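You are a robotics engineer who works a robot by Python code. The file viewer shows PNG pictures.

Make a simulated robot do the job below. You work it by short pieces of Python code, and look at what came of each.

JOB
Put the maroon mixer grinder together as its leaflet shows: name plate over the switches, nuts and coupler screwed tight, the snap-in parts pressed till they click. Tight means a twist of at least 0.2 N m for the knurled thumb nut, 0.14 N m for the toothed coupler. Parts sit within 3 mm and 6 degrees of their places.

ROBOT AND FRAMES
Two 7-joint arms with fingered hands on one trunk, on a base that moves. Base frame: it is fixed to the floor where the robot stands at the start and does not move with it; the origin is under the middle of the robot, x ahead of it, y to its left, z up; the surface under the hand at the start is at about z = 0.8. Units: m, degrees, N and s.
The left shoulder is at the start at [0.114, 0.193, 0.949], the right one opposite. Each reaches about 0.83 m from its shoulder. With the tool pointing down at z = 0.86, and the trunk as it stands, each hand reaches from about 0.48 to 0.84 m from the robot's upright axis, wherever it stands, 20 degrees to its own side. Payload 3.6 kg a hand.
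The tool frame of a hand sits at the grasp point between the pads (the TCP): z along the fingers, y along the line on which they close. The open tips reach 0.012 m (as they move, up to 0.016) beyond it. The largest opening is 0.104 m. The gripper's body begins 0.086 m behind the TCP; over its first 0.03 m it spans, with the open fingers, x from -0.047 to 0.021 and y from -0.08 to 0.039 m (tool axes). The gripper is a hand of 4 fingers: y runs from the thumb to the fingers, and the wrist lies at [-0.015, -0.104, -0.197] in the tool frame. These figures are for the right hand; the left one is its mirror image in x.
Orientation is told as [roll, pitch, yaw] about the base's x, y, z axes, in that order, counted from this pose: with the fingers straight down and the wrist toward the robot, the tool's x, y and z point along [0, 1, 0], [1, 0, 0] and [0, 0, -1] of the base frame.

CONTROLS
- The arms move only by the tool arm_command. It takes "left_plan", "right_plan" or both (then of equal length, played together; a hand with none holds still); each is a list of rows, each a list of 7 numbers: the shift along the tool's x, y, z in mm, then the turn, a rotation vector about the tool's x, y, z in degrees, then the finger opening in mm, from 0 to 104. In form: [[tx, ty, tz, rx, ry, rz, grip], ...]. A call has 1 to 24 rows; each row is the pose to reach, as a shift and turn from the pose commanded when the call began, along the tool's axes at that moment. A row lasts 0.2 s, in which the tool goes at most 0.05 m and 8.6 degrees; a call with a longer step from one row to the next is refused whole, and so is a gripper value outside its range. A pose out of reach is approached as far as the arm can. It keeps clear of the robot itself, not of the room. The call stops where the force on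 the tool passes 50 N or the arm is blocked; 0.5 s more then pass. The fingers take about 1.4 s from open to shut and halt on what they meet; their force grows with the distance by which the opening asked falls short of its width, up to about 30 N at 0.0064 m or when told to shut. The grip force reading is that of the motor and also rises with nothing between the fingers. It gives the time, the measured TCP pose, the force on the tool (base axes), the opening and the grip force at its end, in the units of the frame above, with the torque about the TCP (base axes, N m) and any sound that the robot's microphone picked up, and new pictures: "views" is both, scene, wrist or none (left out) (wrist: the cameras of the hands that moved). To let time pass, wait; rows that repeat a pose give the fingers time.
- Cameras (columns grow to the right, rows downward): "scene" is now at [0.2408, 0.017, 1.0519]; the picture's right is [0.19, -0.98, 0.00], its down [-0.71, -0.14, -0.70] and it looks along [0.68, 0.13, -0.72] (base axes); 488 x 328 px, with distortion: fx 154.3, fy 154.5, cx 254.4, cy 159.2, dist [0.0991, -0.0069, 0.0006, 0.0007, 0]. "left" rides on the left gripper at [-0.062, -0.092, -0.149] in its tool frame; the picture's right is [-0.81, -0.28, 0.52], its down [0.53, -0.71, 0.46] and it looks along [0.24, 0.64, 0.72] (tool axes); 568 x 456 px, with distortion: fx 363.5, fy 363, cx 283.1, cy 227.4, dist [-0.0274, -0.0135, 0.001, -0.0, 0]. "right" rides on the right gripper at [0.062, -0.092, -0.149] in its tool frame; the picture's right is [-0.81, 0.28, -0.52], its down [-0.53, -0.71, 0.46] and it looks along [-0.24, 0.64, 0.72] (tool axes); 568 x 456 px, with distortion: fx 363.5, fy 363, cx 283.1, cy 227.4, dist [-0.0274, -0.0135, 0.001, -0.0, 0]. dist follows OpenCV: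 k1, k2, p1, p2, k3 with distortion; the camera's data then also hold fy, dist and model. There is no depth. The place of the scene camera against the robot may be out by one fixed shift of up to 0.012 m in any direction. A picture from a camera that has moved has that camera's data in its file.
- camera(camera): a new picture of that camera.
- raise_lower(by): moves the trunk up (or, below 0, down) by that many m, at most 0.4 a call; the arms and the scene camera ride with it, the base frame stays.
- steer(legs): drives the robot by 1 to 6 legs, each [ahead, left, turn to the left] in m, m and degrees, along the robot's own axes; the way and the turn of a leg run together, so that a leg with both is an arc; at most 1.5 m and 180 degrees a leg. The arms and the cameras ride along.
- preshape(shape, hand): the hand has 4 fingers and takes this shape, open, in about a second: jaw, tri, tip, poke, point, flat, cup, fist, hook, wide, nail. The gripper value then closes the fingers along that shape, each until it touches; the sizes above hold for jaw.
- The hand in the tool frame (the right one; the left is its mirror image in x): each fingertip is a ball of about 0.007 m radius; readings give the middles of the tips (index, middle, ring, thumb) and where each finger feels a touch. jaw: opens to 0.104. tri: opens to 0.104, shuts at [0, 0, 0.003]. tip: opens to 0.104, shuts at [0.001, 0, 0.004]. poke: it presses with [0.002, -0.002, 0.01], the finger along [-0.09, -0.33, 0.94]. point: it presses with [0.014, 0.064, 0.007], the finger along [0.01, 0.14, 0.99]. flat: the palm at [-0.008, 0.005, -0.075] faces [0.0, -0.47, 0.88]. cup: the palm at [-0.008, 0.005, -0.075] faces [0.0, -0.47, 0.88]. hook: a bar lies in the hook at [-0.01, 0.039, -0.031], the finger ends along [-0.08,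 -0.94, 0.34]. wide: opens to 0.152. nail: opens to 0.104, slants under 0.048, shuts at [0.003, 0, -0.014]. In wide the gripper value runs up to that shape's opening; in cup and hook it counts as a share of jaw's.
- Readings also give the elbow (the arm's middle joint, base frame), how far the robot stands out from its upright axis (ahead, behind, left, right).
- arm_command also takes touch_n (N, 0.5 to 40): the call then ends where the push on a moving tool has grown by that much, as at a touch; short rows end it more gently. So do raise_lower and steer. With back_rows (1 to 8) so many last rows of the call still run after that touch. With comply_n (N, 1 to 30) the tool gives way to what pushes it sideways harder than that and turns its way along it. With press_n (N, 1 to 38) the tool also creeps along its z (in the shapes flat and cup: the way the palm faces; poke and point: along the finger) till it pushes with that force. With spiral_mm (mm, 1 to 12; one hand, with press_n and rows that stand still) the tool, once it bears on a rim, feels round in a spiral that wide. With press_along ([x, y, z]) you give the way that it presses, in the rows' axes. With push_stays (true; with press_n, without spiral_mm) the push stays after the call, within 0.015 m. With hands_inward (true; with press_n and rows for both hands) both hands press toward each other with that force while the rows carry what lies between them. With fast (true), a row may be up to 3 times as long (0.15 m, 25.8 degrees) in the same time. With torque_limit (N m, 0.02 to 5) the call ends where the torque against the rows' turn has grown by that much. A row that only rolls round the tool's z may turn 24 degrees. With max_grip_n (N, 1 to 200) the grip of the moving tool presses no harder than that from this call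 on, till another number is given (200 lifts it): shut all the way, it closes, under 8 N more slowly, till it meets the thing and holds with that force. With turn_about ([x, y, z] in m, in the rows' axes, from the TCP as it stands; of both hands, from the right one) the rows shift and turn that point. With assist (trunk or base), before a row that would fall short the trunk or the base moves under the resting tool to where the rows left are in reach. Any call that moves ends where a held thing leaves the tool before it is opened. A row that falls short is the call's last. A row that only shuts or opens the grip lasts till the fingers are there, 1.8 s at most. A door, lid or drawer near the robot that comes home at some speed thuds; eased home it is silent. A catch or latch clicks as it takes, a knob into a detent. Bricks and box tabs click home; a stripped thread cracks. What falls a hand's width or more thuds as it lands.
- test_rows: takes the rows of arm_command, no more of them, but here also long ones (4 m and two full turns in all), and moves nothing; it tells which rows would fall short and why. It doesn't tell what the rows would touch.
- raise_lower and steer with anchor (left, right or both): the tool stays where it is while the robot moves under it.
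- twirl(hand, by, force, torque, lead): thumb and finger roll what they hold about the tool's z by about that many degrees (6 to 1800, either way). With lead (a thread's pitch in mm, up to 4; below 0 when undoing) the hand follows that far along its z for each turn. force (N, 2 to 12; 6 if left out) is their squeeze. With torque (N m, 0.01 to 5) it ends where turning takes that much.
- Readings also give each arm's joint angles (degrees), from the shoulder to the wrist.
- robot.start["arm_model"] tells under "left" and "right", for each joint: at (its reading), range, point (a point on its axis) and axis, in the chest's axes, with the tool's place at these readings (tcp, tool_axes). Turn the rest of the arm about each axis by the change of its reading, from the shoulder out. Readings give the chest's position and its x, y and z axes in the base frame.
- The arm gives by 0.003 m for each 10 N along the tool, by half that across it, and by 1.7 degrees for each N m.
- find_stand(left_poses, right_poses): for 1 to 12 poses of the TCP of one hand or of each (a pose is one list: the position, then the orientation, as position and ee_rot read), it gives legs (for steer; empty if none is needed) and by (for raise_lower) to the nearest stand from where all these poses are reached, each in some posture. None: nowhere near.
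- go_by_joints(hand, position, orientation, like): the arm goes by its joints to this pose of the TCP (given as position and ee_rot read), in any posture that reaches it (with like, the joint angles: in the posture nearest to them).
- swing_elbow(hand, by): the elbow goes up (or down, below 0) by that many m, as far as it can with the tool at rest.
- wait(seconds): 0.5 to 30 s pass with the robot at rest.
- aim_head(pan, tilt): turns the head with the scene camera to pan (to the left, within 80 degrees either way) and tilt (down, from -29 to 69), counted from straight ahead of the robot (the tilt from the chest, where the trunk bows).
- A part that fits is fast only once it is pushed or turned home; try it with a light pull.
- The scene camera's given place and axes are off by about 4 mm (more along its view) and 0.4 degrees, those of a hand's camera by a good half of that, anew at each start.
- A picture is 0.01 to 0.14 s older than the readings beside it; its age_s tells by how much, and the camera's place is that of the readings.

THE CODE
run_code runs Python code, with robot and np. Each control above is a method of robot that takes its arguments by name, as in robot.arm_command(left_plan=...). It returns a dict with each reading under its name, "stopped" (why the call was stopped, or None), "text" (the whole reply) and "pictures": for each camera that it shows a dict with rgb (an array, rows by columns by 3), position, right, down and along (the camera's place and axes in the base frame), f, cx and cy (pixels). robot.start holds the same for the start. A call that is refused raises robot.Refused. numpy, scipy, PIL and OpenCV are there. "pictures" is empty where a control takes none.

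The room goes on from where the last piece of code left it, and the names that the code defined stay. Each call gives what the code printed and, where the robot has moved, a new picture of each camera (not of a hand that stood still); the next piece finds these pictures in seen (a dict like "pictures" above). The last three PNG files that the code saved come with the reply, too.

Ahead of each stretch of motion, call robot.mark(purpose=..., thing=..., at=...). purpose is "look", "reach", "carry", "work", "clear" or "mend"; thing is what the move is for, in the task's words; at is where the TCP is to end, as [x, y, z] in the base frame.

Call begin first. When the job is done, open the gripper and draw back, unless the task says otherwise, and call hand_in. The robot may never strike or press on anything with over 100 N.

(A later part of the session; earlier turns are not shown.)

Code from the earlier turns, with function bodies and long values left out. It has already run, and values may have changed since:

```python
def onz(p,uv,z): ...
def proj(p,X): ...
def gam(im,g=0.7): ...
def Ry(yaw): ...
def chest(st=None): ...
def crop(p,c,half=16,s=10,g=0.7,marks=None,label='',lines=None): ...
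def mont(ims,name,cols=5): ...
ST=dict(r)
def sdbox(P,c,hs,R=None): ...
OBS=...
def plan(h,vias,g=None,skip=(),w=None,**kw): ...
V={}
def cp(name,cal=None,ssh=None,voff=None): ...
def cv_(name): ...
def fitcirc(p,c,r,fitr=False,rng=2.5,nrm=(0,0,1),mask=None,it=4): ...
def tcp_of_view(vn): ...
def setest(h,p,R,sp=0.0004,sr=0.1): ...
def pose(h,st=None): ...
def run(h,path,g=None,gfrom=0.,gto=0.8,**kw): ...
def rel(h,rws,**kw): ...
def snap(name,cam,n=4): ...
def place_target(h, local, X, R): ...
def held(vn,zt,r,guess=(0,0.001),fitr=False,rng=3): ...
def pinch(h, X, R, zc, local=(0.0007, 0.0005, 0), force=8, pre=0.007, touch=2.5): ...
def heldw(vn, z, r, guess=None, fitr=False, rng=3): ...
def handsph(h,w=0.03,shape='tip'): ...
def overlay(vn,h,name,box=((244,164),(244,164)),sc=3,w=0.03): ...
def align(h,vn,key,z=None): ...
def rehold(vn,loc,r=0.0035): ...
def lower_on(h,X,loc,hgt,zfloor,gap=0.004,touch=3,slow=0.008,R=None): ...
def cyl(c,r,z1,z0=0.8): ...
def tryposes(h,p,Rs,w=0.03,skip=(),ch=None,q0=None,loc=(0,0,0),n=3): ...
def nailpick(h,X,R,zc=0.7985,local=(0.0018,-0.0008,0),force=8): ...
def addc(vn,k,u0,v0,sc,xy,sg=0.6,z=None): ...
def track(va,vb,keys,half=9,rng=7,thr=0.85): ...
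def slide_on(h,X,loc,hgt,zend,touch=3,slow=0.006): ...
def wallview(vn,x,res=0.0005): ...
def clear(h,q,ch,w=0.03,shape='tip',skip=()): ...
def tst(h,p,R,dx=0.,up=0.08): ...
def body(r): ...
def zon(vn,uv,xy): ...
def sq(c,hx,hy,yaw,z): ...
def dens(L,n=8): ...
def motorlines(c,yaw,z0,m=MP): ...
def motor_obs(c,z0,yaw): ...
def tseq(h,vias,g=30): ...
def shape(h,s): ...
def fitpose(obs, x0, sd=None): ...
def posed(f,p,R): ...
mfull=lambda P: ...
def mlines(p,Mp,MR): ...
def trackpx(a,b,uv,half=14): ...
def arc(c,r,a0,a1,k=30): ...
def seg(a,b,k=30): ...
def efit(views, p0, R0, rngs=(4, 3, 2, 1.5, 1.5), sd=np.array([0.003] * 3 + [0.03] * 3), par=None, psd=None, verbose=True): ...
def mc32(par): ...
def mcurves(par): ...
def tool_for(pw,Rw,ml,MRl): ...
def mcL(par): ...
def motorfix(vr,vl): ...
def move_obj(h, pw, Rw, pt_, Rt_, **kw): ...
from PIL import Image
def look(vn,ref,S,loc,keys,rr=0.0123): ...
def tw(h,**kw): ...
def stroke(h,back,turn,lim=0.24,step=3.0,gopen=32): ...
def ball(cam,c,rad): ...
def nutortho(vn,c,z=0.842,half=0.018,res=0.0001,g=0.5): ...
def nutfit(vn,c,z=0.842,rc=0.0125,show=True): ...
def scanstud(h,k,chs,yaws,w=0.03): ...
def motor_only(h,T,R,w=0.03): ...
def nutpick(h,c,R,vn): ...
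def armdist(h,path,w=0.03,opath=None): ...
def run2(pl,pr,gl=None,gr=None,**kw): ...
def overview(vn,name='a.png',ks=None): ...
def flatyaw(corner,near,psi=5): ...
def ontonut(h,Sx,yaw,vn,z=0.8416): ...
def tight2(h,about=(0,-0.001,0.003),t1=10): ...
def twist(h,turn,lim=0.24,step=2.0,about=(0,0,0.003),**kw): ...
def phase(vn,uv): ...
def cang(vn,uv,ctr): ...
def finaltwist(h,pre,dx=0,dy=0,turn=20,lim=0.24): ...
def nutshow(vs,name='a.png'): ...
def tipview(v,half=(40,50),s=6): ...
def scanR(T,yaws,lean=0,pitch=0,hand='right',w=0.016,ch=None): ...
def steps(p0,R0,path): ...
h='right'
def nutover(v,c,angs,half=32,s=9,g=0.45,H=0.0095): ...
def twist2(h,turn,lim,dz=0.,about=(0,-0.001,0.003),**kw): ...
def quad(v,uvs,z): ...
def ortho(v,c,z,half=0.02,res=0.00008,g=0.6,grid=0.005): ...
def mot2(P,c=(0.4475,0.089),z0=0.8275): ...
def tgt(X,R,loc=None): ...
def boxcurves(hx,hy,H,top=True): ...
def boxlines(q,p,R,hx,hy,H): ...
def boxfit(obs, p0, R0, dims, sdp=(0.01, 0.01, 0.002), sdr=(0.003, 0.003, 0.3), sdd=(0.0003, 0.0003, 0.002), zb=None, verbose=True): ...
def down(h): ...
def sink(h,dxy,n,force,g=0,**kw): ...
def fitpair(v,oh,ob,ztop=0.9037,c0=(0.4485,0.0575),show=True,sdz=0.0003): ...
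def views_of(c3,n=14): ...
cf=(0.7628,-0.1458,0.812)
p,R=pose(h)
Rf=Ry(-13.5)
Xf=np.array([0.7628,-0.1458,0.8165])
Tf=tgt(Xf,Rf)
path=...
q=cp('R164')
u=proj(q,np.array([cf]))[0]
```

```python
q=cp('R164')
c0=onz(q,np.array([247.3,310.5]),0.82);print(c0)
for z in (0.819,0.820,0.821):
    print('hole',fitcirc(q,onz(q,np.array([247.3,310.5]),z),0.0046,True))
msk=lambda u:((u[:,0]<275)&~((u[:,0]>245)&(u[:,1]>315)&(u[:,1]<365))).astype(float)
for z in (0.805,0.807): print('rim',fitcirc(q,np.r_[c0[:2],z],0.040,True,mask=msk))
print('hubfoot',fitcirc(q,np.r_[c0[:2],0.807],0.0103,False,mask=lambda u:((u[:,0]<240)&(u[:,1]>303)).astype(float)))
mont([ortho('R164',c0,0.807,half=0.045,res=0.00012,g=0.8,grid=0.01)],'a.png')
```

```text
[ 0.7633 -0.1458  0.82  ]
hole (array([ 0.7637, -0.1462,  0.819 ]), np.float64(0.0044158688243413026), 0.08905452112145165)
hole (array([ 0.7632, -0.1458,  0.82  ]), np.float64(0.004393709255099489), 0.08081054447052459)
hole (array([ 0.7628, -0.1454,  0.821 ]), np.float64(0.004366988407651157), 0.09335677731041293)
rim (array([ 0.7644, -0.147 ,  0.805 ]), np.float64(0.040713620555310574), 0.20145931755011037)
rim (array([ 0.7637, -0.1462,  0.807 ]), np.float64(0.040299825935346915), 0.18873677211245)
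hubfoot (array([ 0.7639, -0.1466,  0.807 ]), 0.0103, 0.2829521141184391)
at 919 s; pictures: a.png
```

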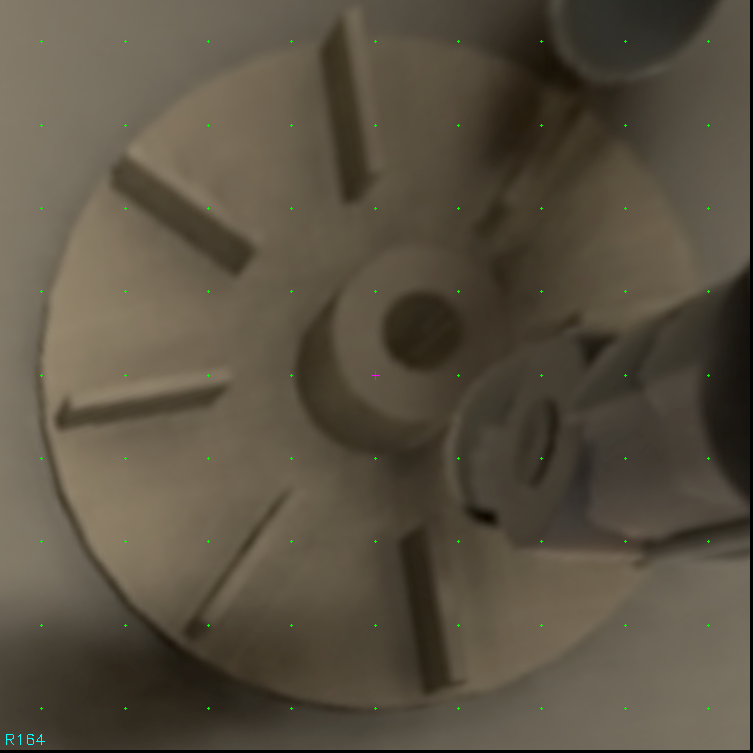

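```python
Tf=tgt(np.array([0.7633,-0.1459,0.8163]),Rf)
r=run(h,[(Tf+[0,0,z],Rf) for z in(0.024,0.014,0.008)],27)
_=snap('R165','right',8)
q=cp('R165');c1,r1,e1=fitcirc(q,np.array([0.7633,-0.1459,0.8197]),0.0044,True);p,R=pose(h);print(c1,r1,e1,(R.T@(c1-p)*1000).round(1))
mont([tipview('R165',(55,50),8)],'a.png')
```

```text
t 920.4 right [0.7632, -0.146, 0.8279] [0.0, -0.3, -13.4] F [-0.1, -0.2, 0.9] T [0.04, 0.06, 0.01] w 0.0269 gf 0.1 q [112, 6, -110, 32, -107, 47, -126] el [ 0.39 -0.23  1.1 ]
  >> right_touch: [-, -, -, [0.0034, -0.0253, 0.012]]
   est [ 0.763  -0.1463  0.8278] [  0.    -0.1  -13.47]
[ 0.7626 -0.1461  0.8197] 0.004418566889168041 0.12131766795927128 [-0.1 -0.8  8.3]
at 920 s; pictures: scene, right, a.png
```

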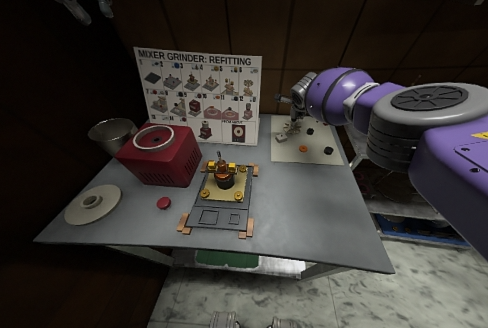

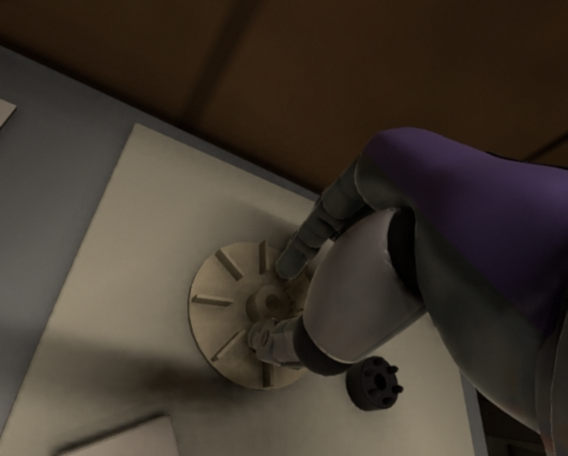

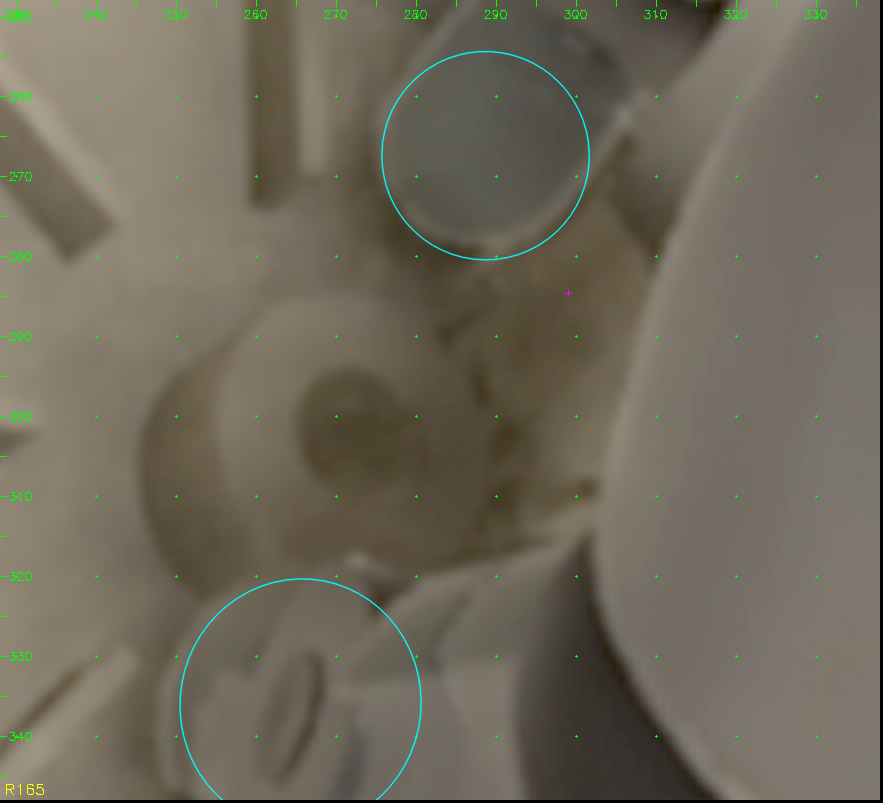

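```python
nv=[]
for v in V:
    s_=V[v]['st']
    if V[v]['cam']=='right' and s_.get('right_shape')=='nail':
        nv.append(v);print(v,s_['right_position'],s_['right_width'],s_['right_grip_force'],s_['right_fingertips'][0],s_['right_fingertips'][3],s_.get('right_touch'),s_['right_wrist_force'][2])
mont([crop(cp(v),(300,290),(70,70),3,g=0.6,label=v) for v in nv[:12]],'a.png',4)
```

```text
Traceback (most recent call last):
  File "code318", line 3, in <module>
    s_=V[v]['st']
       ~~~~^^^^^^
KeyError: 'st'
at 920 s; pictures: none, as the robot has not moved
```

```python
nv=[]
for v in V:
    s_=V[v].get('st',{})
    if V[v]['cam']=='right' and s_.get('right_shape')=='nail':
        nv.append(v);print(v,s_['right_position'],s_['right_width'],s_['right_grip_force'],s_['right_fingertips'][0],s_['right_fingertips'][3],s_.get('right_touch'),s_['right_wrist_force'][2])
mont([crop(cp(v),(300,290),(70,70),3,g=0.6,label=v) for v in nv[:12]],'a.png',4)
```

```text
R15 [0.5791, -0.0778, 0.8428] 0.031 0.1 [0.0018, 0.0212, -0.0136] [0.0018, -0.0224, -0.0158] None -0.5
R16 [0.5851, -0.0789, 0.7974] 0.032 0.0 [0.0021, 0.0218, -0.0142] [0.0014, -0.0232, -0.0148] [[0.006, 0.0176, -0.0069], None, None, None] 1.2
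R17 [0.5813, -0.0794, 0.7988] 0.0145 7.7 [0.003, 0.0127, -0.0146] [0.0027, -0.016, -0.0157] [[0.0017, 0.0092, -0.0107], None, None, [0.0003, -0.0099, -0.0131]] 0.6
R18 [0.4932, 0.1392, 0.8661] 0.0129 8.0 [0.0033, 0.0125, -0.0134] [0.0027, -0.016, -0.0157] [[0.001, 0.0082, -0.0111], None, None, [0.0011, -0.0105, -0.0135]] 0.3
R19 [0.4977, 0.1358, 0.8392] 0.0129 8.0 [0.0028, 0.0141, -0.0131] [0.0027, -0.016, -0.0157] [[0.0009, 0.0091, -0.0105], None, None, [0.0009, -0.0097, -0.0123]] 1.1
R20 [0.665, -0.2654, 0.8253] 0.0302 0.0 [0.0019, 0.0221, -0.0139] [0.0017, -0.0225, -0.0153] None 0.5
R21 [0.6646, -0.2672, 0.7983] 0.0141 7.8 [0.0032, 0.0135, -0.0143] [0.0021, -0.0163, -0.0154] [[0.0014, 0.0094, -0.0114], None, None, [0.0028, -0.0104, -0.0143]] 1.1
R22 [0.3963, 0.1345, 0.8655] 0.0134 7.8 [0.0032, 0.0135, -0.0143] [0.0021, -0.0154, -0.0146] [[0.0021, 0.0091, -0.0121], None, None, [0.0023, -0.0101, -0.0133]] 0.6
R23 [0.3979, 0.1333, 0.8385] 0.0134 7.9 [0.0032, 0.0135, -0.0143] [0.0021, -0.0154, -0.0146] [[0.002, 0.0093, -0.0121], None, None, [0.0016, -0.0097, -0.0139]] 0.4
R24 [0.7187, -0.1274, 0.911] 0.0313 0.0 [0.0022, 0.0232, -0.0144] [0.002, -0.023, -0.0158] None 0.3
R25 [0.834, -0.1271, 0.8231] 0.0313 0.1 [0.0022, 0.0232, -0.0144] [0.002, -0.023, -0.0158] None -0.4
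R26 [0.8366, -0.1269, 0.7994] 0.0314 0.0 [0.0022, 0.0232, -0.0144] [0.002, -0.023, -0.0158] [None, None, None, [-0.0025, -0.0259, -0.0065]] 0.0
R27 [0.8365, -0.127, 0.799] 0.0148 4.1 [0.0036, 0.0138, -0.0144] [0.0028, -0.0163, -0.0146] [[0.0008, 0.0068, -0.0103], None, None, [0.0018, -0.011, -0.0116]] 0.6
R28 [0.3974, 0.0411, 0.8675] 0.0137 3.6 [0.0031, 0.0128, -0.0129] [0.002, -0.0163, -0.0159] [[0.0029, 0.008, -0.0132], None, None, [0.0014, -0.0103, -0.0155]] 0.1
R29 [0.3987, 0.0373, 0.8439] 0.0137 3.9 [0.0031, 0.0128, -0.0129] [0.002, -0.0163, -0.0159] [[0.0028, 0.0079, -0.0132], None, None, [0.002, -0.0099, -0.0146]] 0.3
at 920 s; pictures: a.png
```

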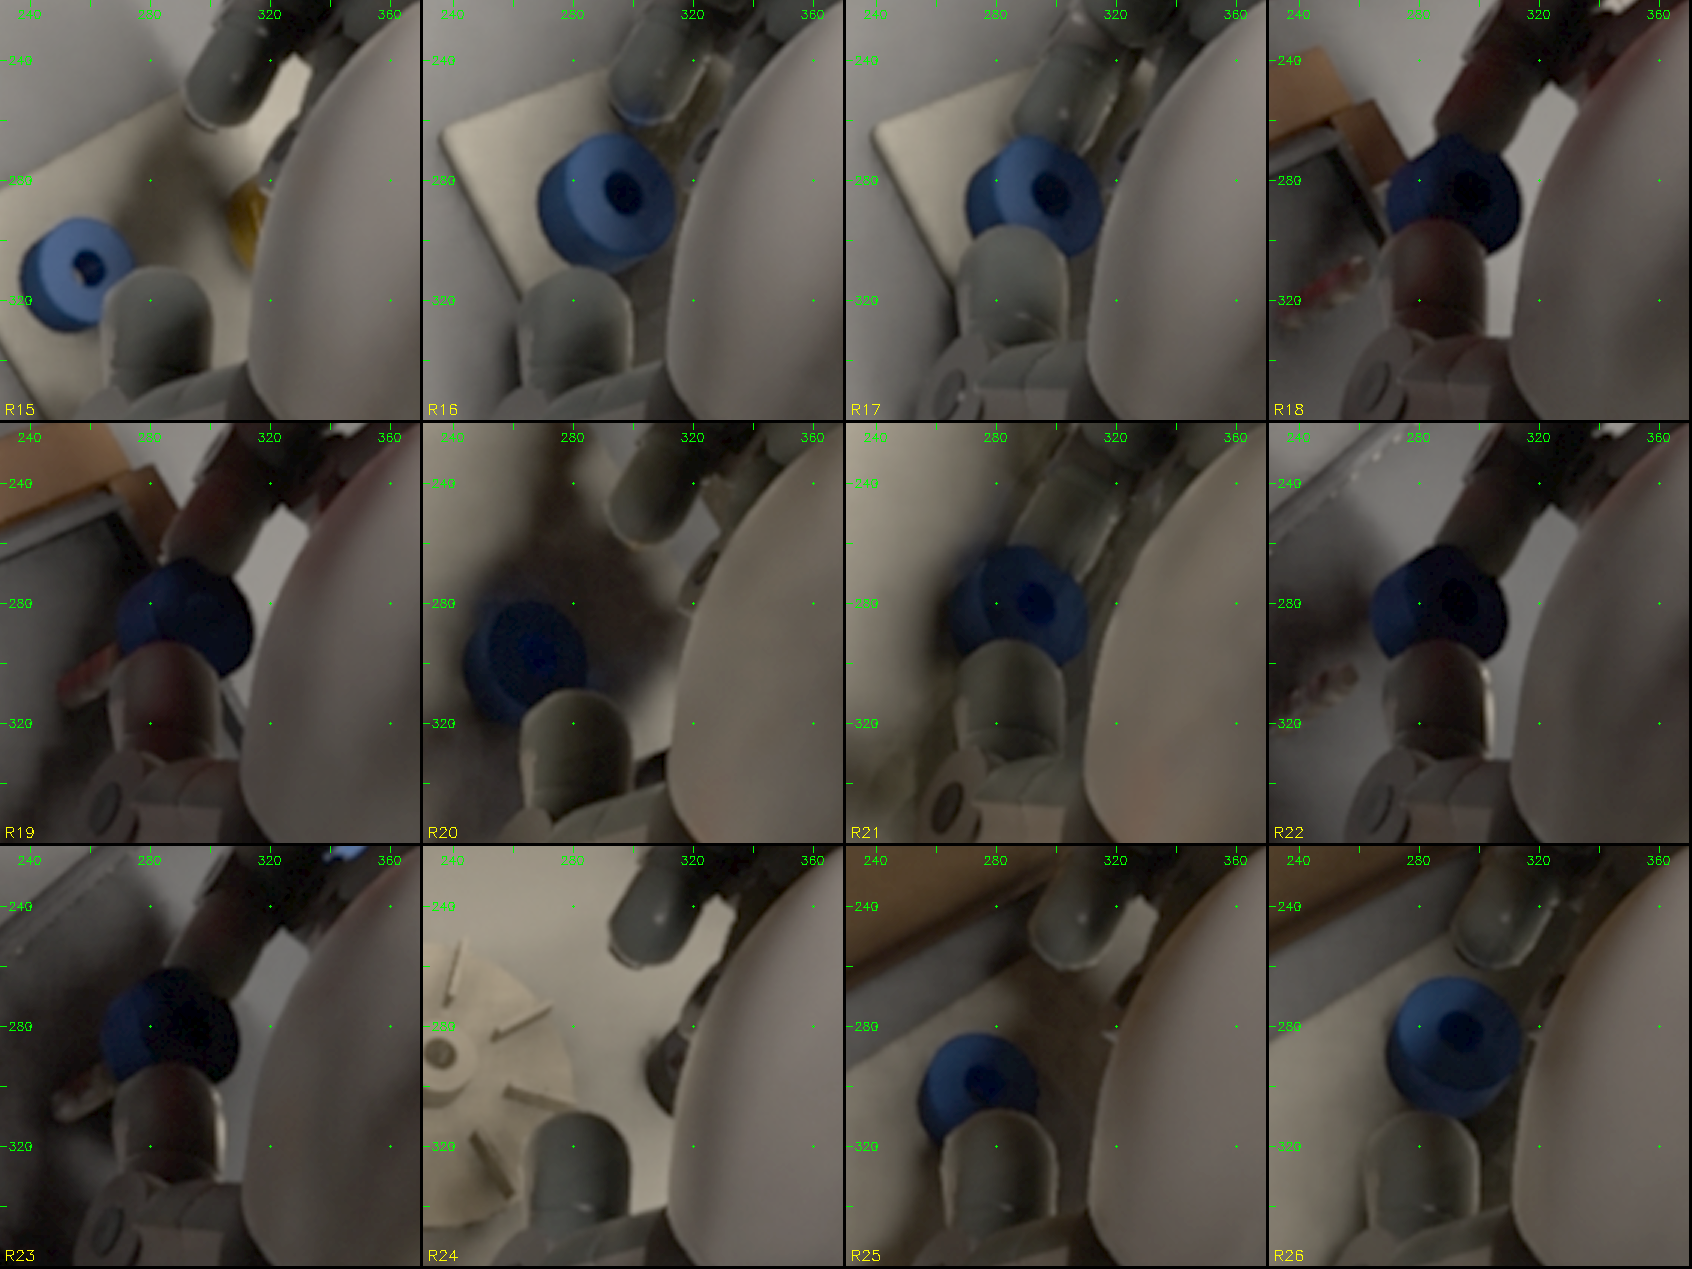

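```python
r=rel(h,[[0.5,0,0,0,0,0,22]],max_grip_n=3);print(r['right_fingertips'])
r=sink(h,(0,0),10,2.5,g=22)
_=snap('R166','right',8)
mont([tipview('R166',(60,55),8)],'a.png')
```

```text
STOP: stopped in row 1 (right hand): the held thing left the tool; the commanded pose is now the measured one
t 921.4 right [0.7636, -0.1459, 0.8277] [0.0, -0.3, -13.4] F [1.5, -0.3, -0.2] T [-0.02, -0.01, -0.02] w 0.0222 gf 3.6 q [112, 6, -110, 31, -107, 47, -126] el [ 0.39 -0.23  1.1 ]
   est [ 0.7635 -0.1459  0.828 ] [ -0.01  -0.19 -13.45]
[[0.0013, 0.0153, 0.0029], [-0.0084, -0.0039, -0.0533], [-0.0245, -0.0052, -0.0603], [0.0006, -0.0156, 0.002]]
t 923.9 right [0.764, -0.1457, 0.8282] [-0.1, -0.5, -13.3] F [-0.8, -0.1, 3.2] T [0.0, 0.02, 0.0] w 0.0174 gf 0.1 q [112, 6, -110, 31, -107, 47, -126] el [ 0.39 -0.23  1.1 ]
  >> right_touch: [[0.0031, 0.019, 0.0118], -, -, [0.0046, -0.0213, 0.0123]]
   est [ 0.764  -0.1457  0.8282] [ -0.1  -0.5 -13.3]
[-0.0002, 0.0152, 0.0042] [0.0001, -0.0171, 0.0025]
at 924 s; pictures: scene, right, a.png
```

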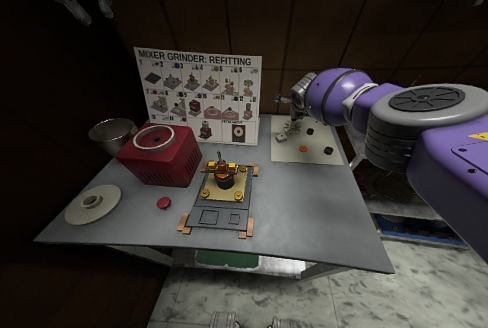

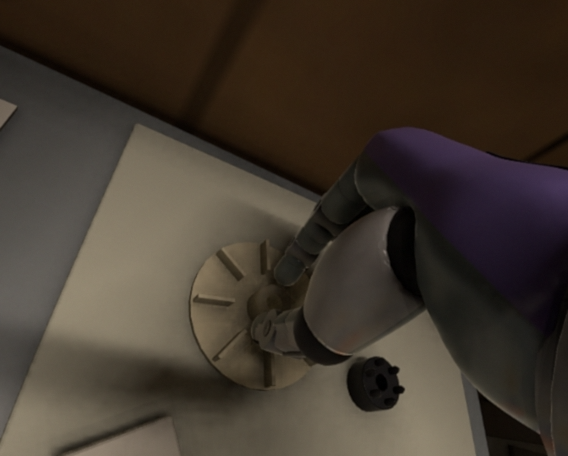

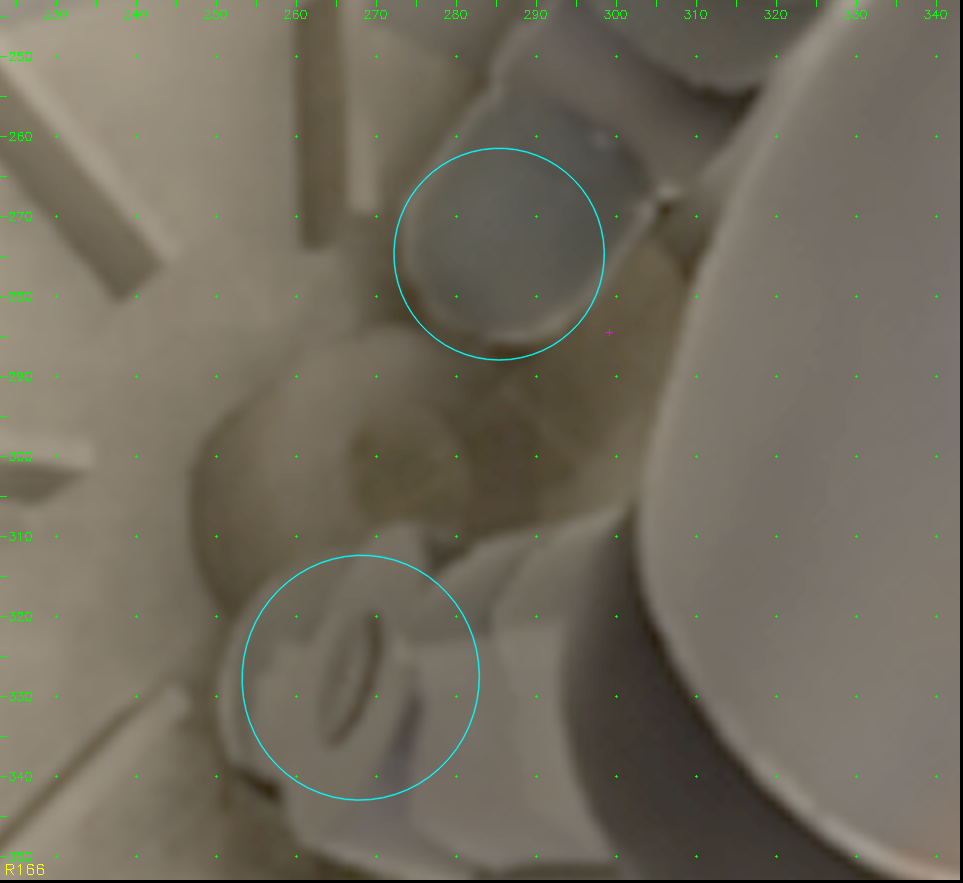

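```python
robot.mark(purpose='reach',thing='fan',at=[0.7633,-0.1459,0.8185])
p,R=pose(h);setest(h,p-[0,0,0.001],R,0.001,0.2);p,R=pose(h)
r=run(h,[(p+[0,0,0.012],R)],24)
r=shape(h,'tri')
OBS['fan']=cyl((0.7633,-0.1459),0.0403,0.816)
print(clear(h,np.array(ST['right_joint angles'],float),chest(),0.104,'tri',('fan',))[:4])
_=snap('R167','right',6)
```

```text
t 924.5 right [0.7613, -0.147, 0.8374] [-0.2, -0.3, -13.5] F [-0.2, 0.2, -0.1] T [-0.01, -0.01, 0.0] w 0.0262 gf 0.0 q [114, 7, -110, 34, -107, 48, -124] el [ 0.39 -0.23  1.11]
   est [ 0.7629 -0.1463  0.8383] [ -0.15  -0.38 -13.43]
t 925.4 right [0.7615, -0.1467, 0.8376] [-0.1, -0.3, -13.5] F [0.0, 0.6, -0.4] T [0.0, -0.03, -0.01] w 0.0933 gf 0.1 q [114, 7, -110, 34, -107, 48, -124] el [ 0.39 -0.23  1.11]
[[0.008, 0.0561, 0.002], [-0.0104, 0.0539, 0.0029], [-0.0247, -0.0066, -0.0547], [0.0003, -0.0594, 0.0023]]
[(0.019, 'sw', 4), (0.024, 'table', 12), (0.035, 'wall', 1), (0.065, 'coup', 13)]
at 925 s; pictures: scene, right
```

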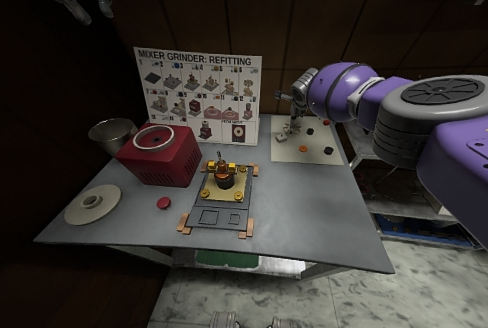

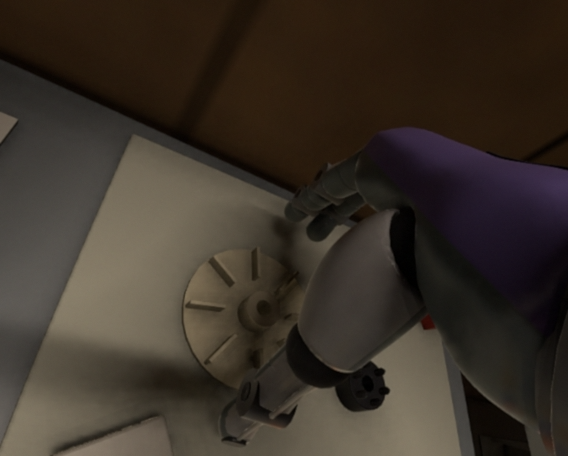

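```python
Tf=np.array([0.7630,-0.1459,0.8178])-Rf@np.array([-0.0005,-0.0005,0])
r=run(h,[(Tf+[0,0,z],Rf) for z in(0.013,0.007,0.003,0.001,0,-0.001)],96,touch_n=2.5)
r=rel(h,[[0,0,0,0,0,0,0]],max_grip_n=9);print(r['right_fingertips'])
_=snap('R168','right',8)
mont([crop(cp('R168'),(280,305),(110,100),5,g=0.7)],'a.png')
```

```text
t 927.2 right [0.7625, -0.146, 0.817] [0.0, 0.1, -13.4] F [-0.8, -0.4, 0.7] T [-0.04, -0.05, -0.03] w 0.0953 gf 0.1 q [111, 4, -109, 27, -106, 46, -128] el [ 0.39 -0.22  1.09]
  >> right_touch: [-, [-0.0126, 0.0553, 0.0119], -, -]
   est [ 0.7633 -0.1456  0.8169] [ -0.     0.03 -13.47]
t 928.8 right [0.7627, -0.1458, 0.8169] [0.0, 0.1, -13.4] F [-0.3, -0.6, 1.3] T [-0.03, -0.06, -0.03] w 0.0731 gf 8.6 q [111, 4, -109, 27, -106, 46, -128] el [ 0.39 -0.22  1.09]
  >> right_touch: [[0.0107, 0.0422, 0.0094], [-0.01, 0.0375, 0.0065], -, [-0.0002, -0.0374, 0.0031]]
   est [ 0.7632 -0.1457  0.8169] [ -0.     0.04 -13.46]
[[0.0084, 0.043, 0.0051], [-0.0082, 0.0414, 0.0043], [-0.0247, -0.0066, -0.0547], [-0.0002, -0.0433, 0.0028]]
at 929 s; pictures: scene, right, a.png
```

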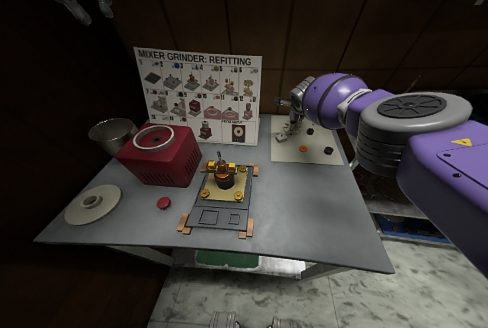

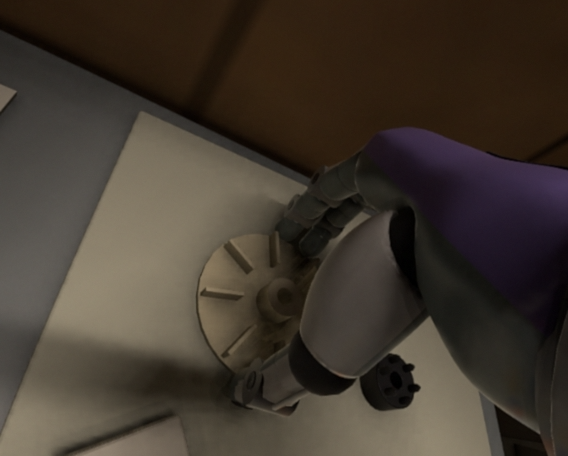

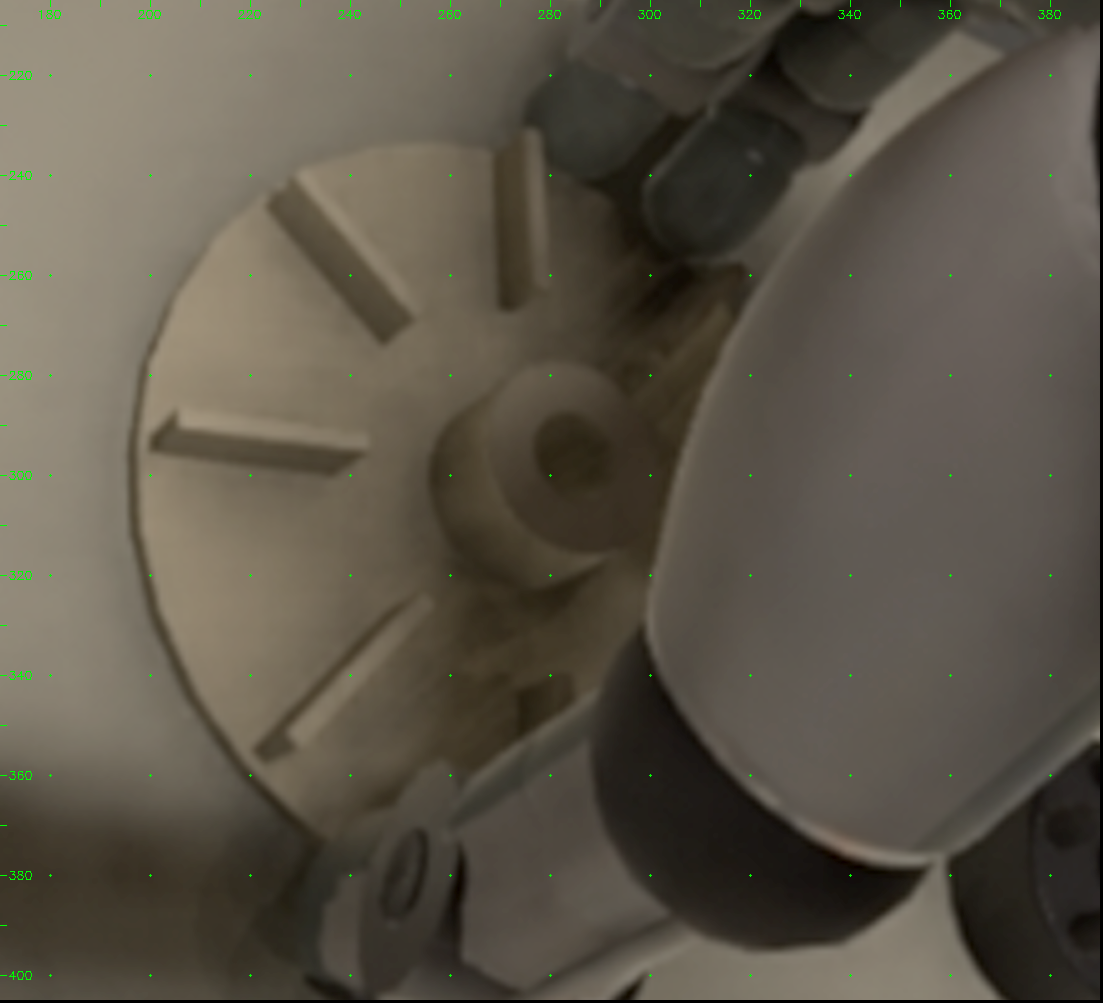

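```python
robot.mark(purpose='carry',thing='fan',at=[0.448,0.086,0.935])
p,R=pose(h)
r=run(h,[(p+[0,0,z],R) for z in (0.004,0.012,0.024,0.034)],0);print(r['right_fingertips'])
_=snap('R169','right',8)
def fanfit(v,verbose=True):
    q=cp(v);P_,R_=tcp_of_view(v)
    t=lambda a0,a1,n:np.radians(np.linspace(a0,a1,n))
    arc=lambda r,z,a:np.c_[r*np.cos(a),r*np.sin(a),np.full(len(a),z)]
    # fan frame: origin at the underside's centre, x along tool y, y along tool x, z up
    Rw=np.c_[R_[:,1],R_[:,0],-R_[:,2]]
    cs=[arc(0.0403,0.002,t(20,80,14)),arc(0.0403,0.0,t(100,160,14)),arc(0.0044,0.0147,t(0,345,24)),arc(0.0103,0.002,t(80,200,12))]
    p0=P_+R_@FANL
    pf,Rf_=efit([(q,cs)],p0,Rw,rngs=(3,2,1.5,1.5),sd=np.array([.002]*3+[.03,.03,.0001]),verbose=verbose)
    return pf,Rf_,[proj(q,pf+C@Rf_.T) for C in cs]
FANL=np.array([0,0,0.012])
f168=fanfit('R168');f169=fanfit('R169')
for v,f in (('R168',f168),('R169',f169)):
    P_,R_=tcp_of_view(v);print(v,(R_.T@(f[0]-P_)*1000).round(2),'normal',f[1][:,2].round(3))
mont([crop(cp(v),(265,305),(85,90),4,g=0.7,lines=f[2]) for v,f in (('R168',f168),('R169',f169))],'a.png')
```

```text
t 930.0 right [0.7641, -0.1465, 0.8515] [0.0, 0.2, -13.5] F [-0.6, -0.9, 0.3] T [0.05, 0.0, 0.02] w 0.0709 gf 8.9 q [115, 7, -109, 34, -106, 49, -126] el [ 0.4  -0.23  1.11]
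  >> right_touch: [[0.0084, 0.0369, 0.0038], [-0.0092, 0.037, 0.0048], -, [-0.0006, -0.0365, 0.0029]]
   est [ 0.7637 -0.1459  0.851 ] [ -0.     0.06 -13.45]
[[0.0077, 0.0422, 0.0033], [-0.0082, 0.0414, 0.0043], [-0.0254, -0.0052, -0.0652], [-0.0001, -0.0424, 0.002]]
efit [ 765.43 -147.96  800.2 ] res [0.03, -0.01, 0.0, 0.0] par []
efit [ 765.   -147.13  839.02] res [0.0, 0.01, -0.19, -1.0] par []
R168 [-1.69  2.28 16.67] normal [-0.017 -0.046  0.999]
R169 [-0.82  1.39 11.92] normal [-0.025 -0.025  0.999]
at 930 s; pictures: scene, right, a.png
```

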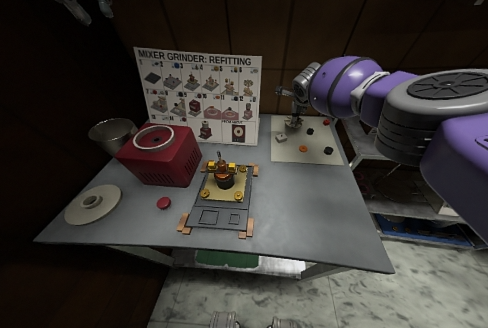

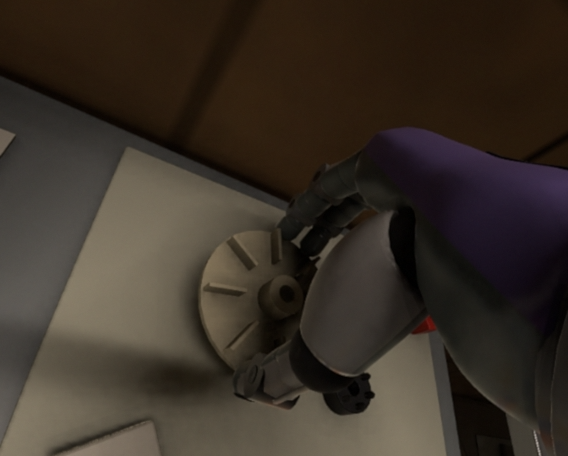

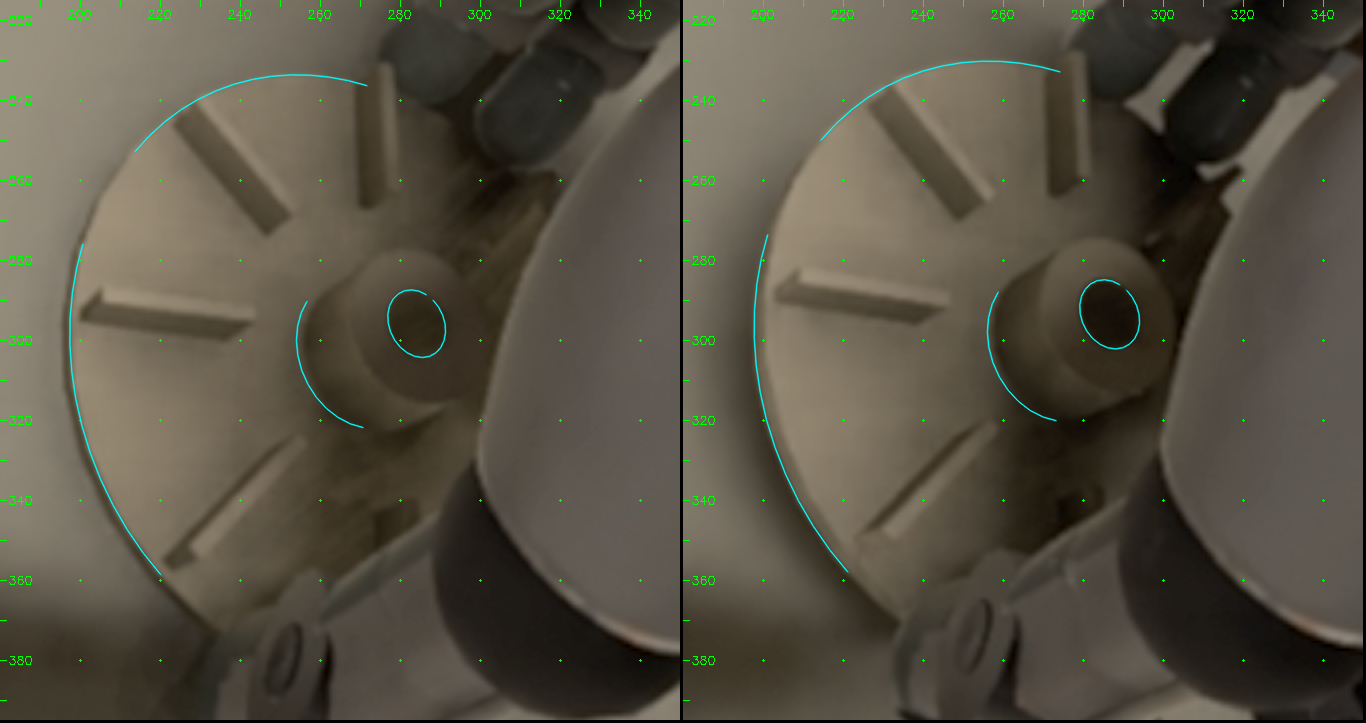

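```python
del OBS['fan']
q=cp('R168');P_,R_=tcp_of_view('R168');c168=fitcirc(q,onz(q,np.array([284.3,295.3]),0.8195),0.0044,True);print(c168,(R_.T@(c168[0]-P_)*1000).round(2))
p,R=pose(h);Rf=Ry(-10)
Th=np.array([0.4478,0.0858,1.04])
path=plan(h,[(p+[-0.01,0,0.06],R),(np.array([0.55,0.02,1.05]),Rf),(Th,Rf)],0,w=0.08,vmax=0.036)
print(steps(p,R,path), min(x[0] for x in armdist(h,path,0.08)))
r=run(h,path,0);print(r['right_fingertips'])
_=snap('R170','right',16)
Image.fromarray(gam(cp('R170')['rgb'],0.6)).resize((1420,1140),Image.BICUBIC).save('a.png')
```

```text
(array([ 0.7627, -0.1464,  0.8195]), np.float64(0.004486140065203298), 0.11330963212217138) [-0.8  -0.75 -2.63]
check right 15 rows; unreach [] clear [(0.043, 'sw', 'row0', 's4'), (0.049, 'wall', 'row0', 's1'), (0.053, 'table', 'row0', 's12')] q [148.   0. -98. 104. -99.  90. -67.]
every row is in reach
(np.float64(0.035), np.float64(0.4)) 0.074
t 933.5 right [0.4477, 0.0867, 1.04] [0.0, -0.1, -10.1] F [0.2, -0.3, -0.3] T [-0.01, 0.03, 0.0] w 0.0702 gf 8.6 q [147, 0, -98, 104, -99, 91, -67] el [ 0.36 -0.19  1.29]
  >> right_touch: [[0.009, 0.0373, 0.0042], [-0.0091, 0.0362, 0.0036], -, [-0.0012, -0.0369, 0.0031]]
   est [0.4477 0.0865 1.04  ] [ -0.    -0.07 -10.07]
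[[0.0087, 0.0423, 0.0035], [-0.0082, 0.0414, 0.0043], [-0.026, -0.0036, -0.0663], [-0.0013, -0.0436, 0.0033]]
at 934 s; pictures: scene, right, a.png
```

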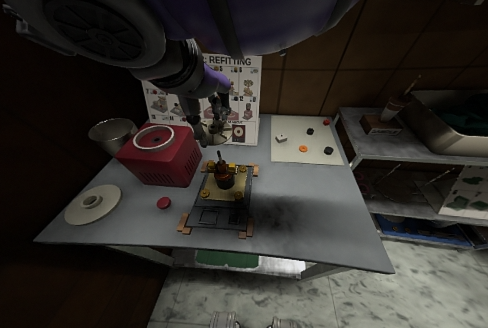

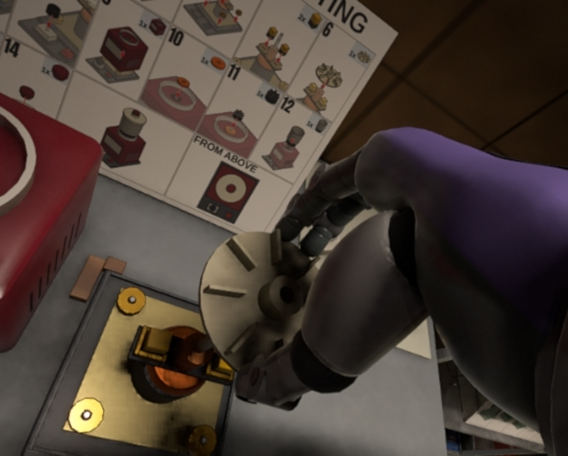

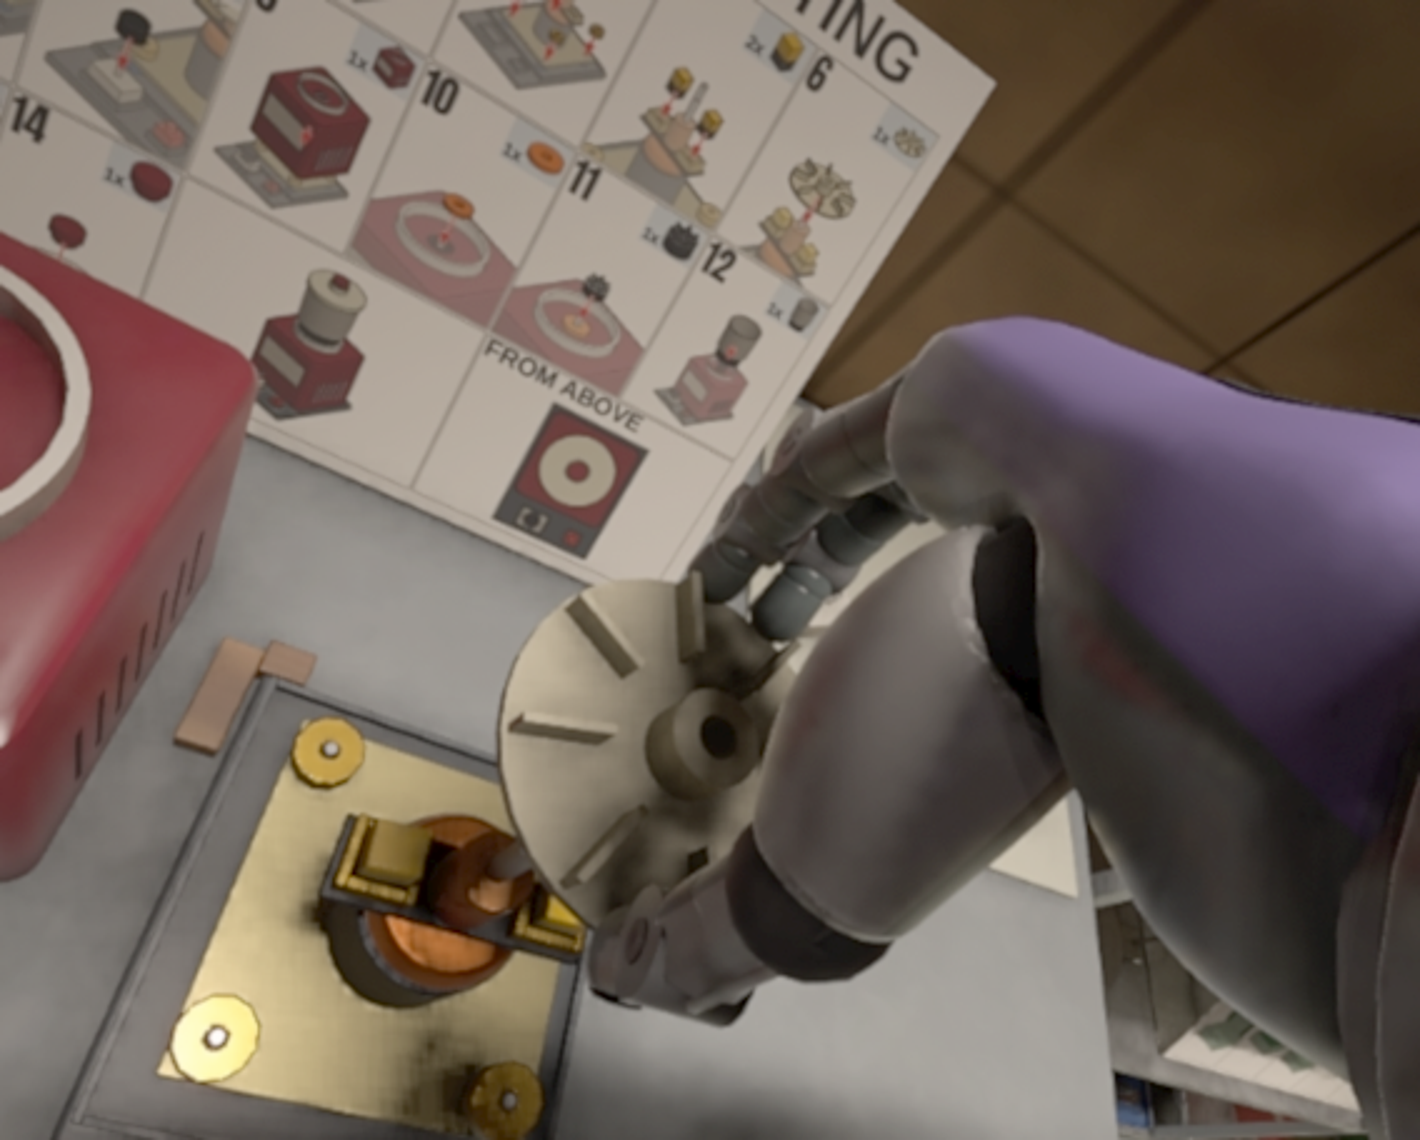

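```python
print(pose('right'))
print(list(V.keys())[-20:])
from PIL import Image
Image.fromarray(V['R170']['rgb']).resize((1136,912),Image.LANCZOS).save('a.png')
Image.fromarray(V['R162']['rgb']).resize((1136,912),Image.LANCZOS).save('b.png')
```

```text
(array([0.4485, 0.0862, 1.0403]), array([[ 0.1757,  0.9845,  0.0013],
       [ 0.9845, -0.1757, -0.001 ],
       [-0.0008,  0.0015, -1.    ]]))
['R151', 'R152', 'R153', 'R154', 'R155', 'R156', 'R157', 'R158', 'R159', 'R160', 'R161', 'R162', 'R163', 'R164', 'R165', 'R166', 'R167', 'R168', 'R169', 'R170']
at 934 s; pictures: a.png, b.png
```

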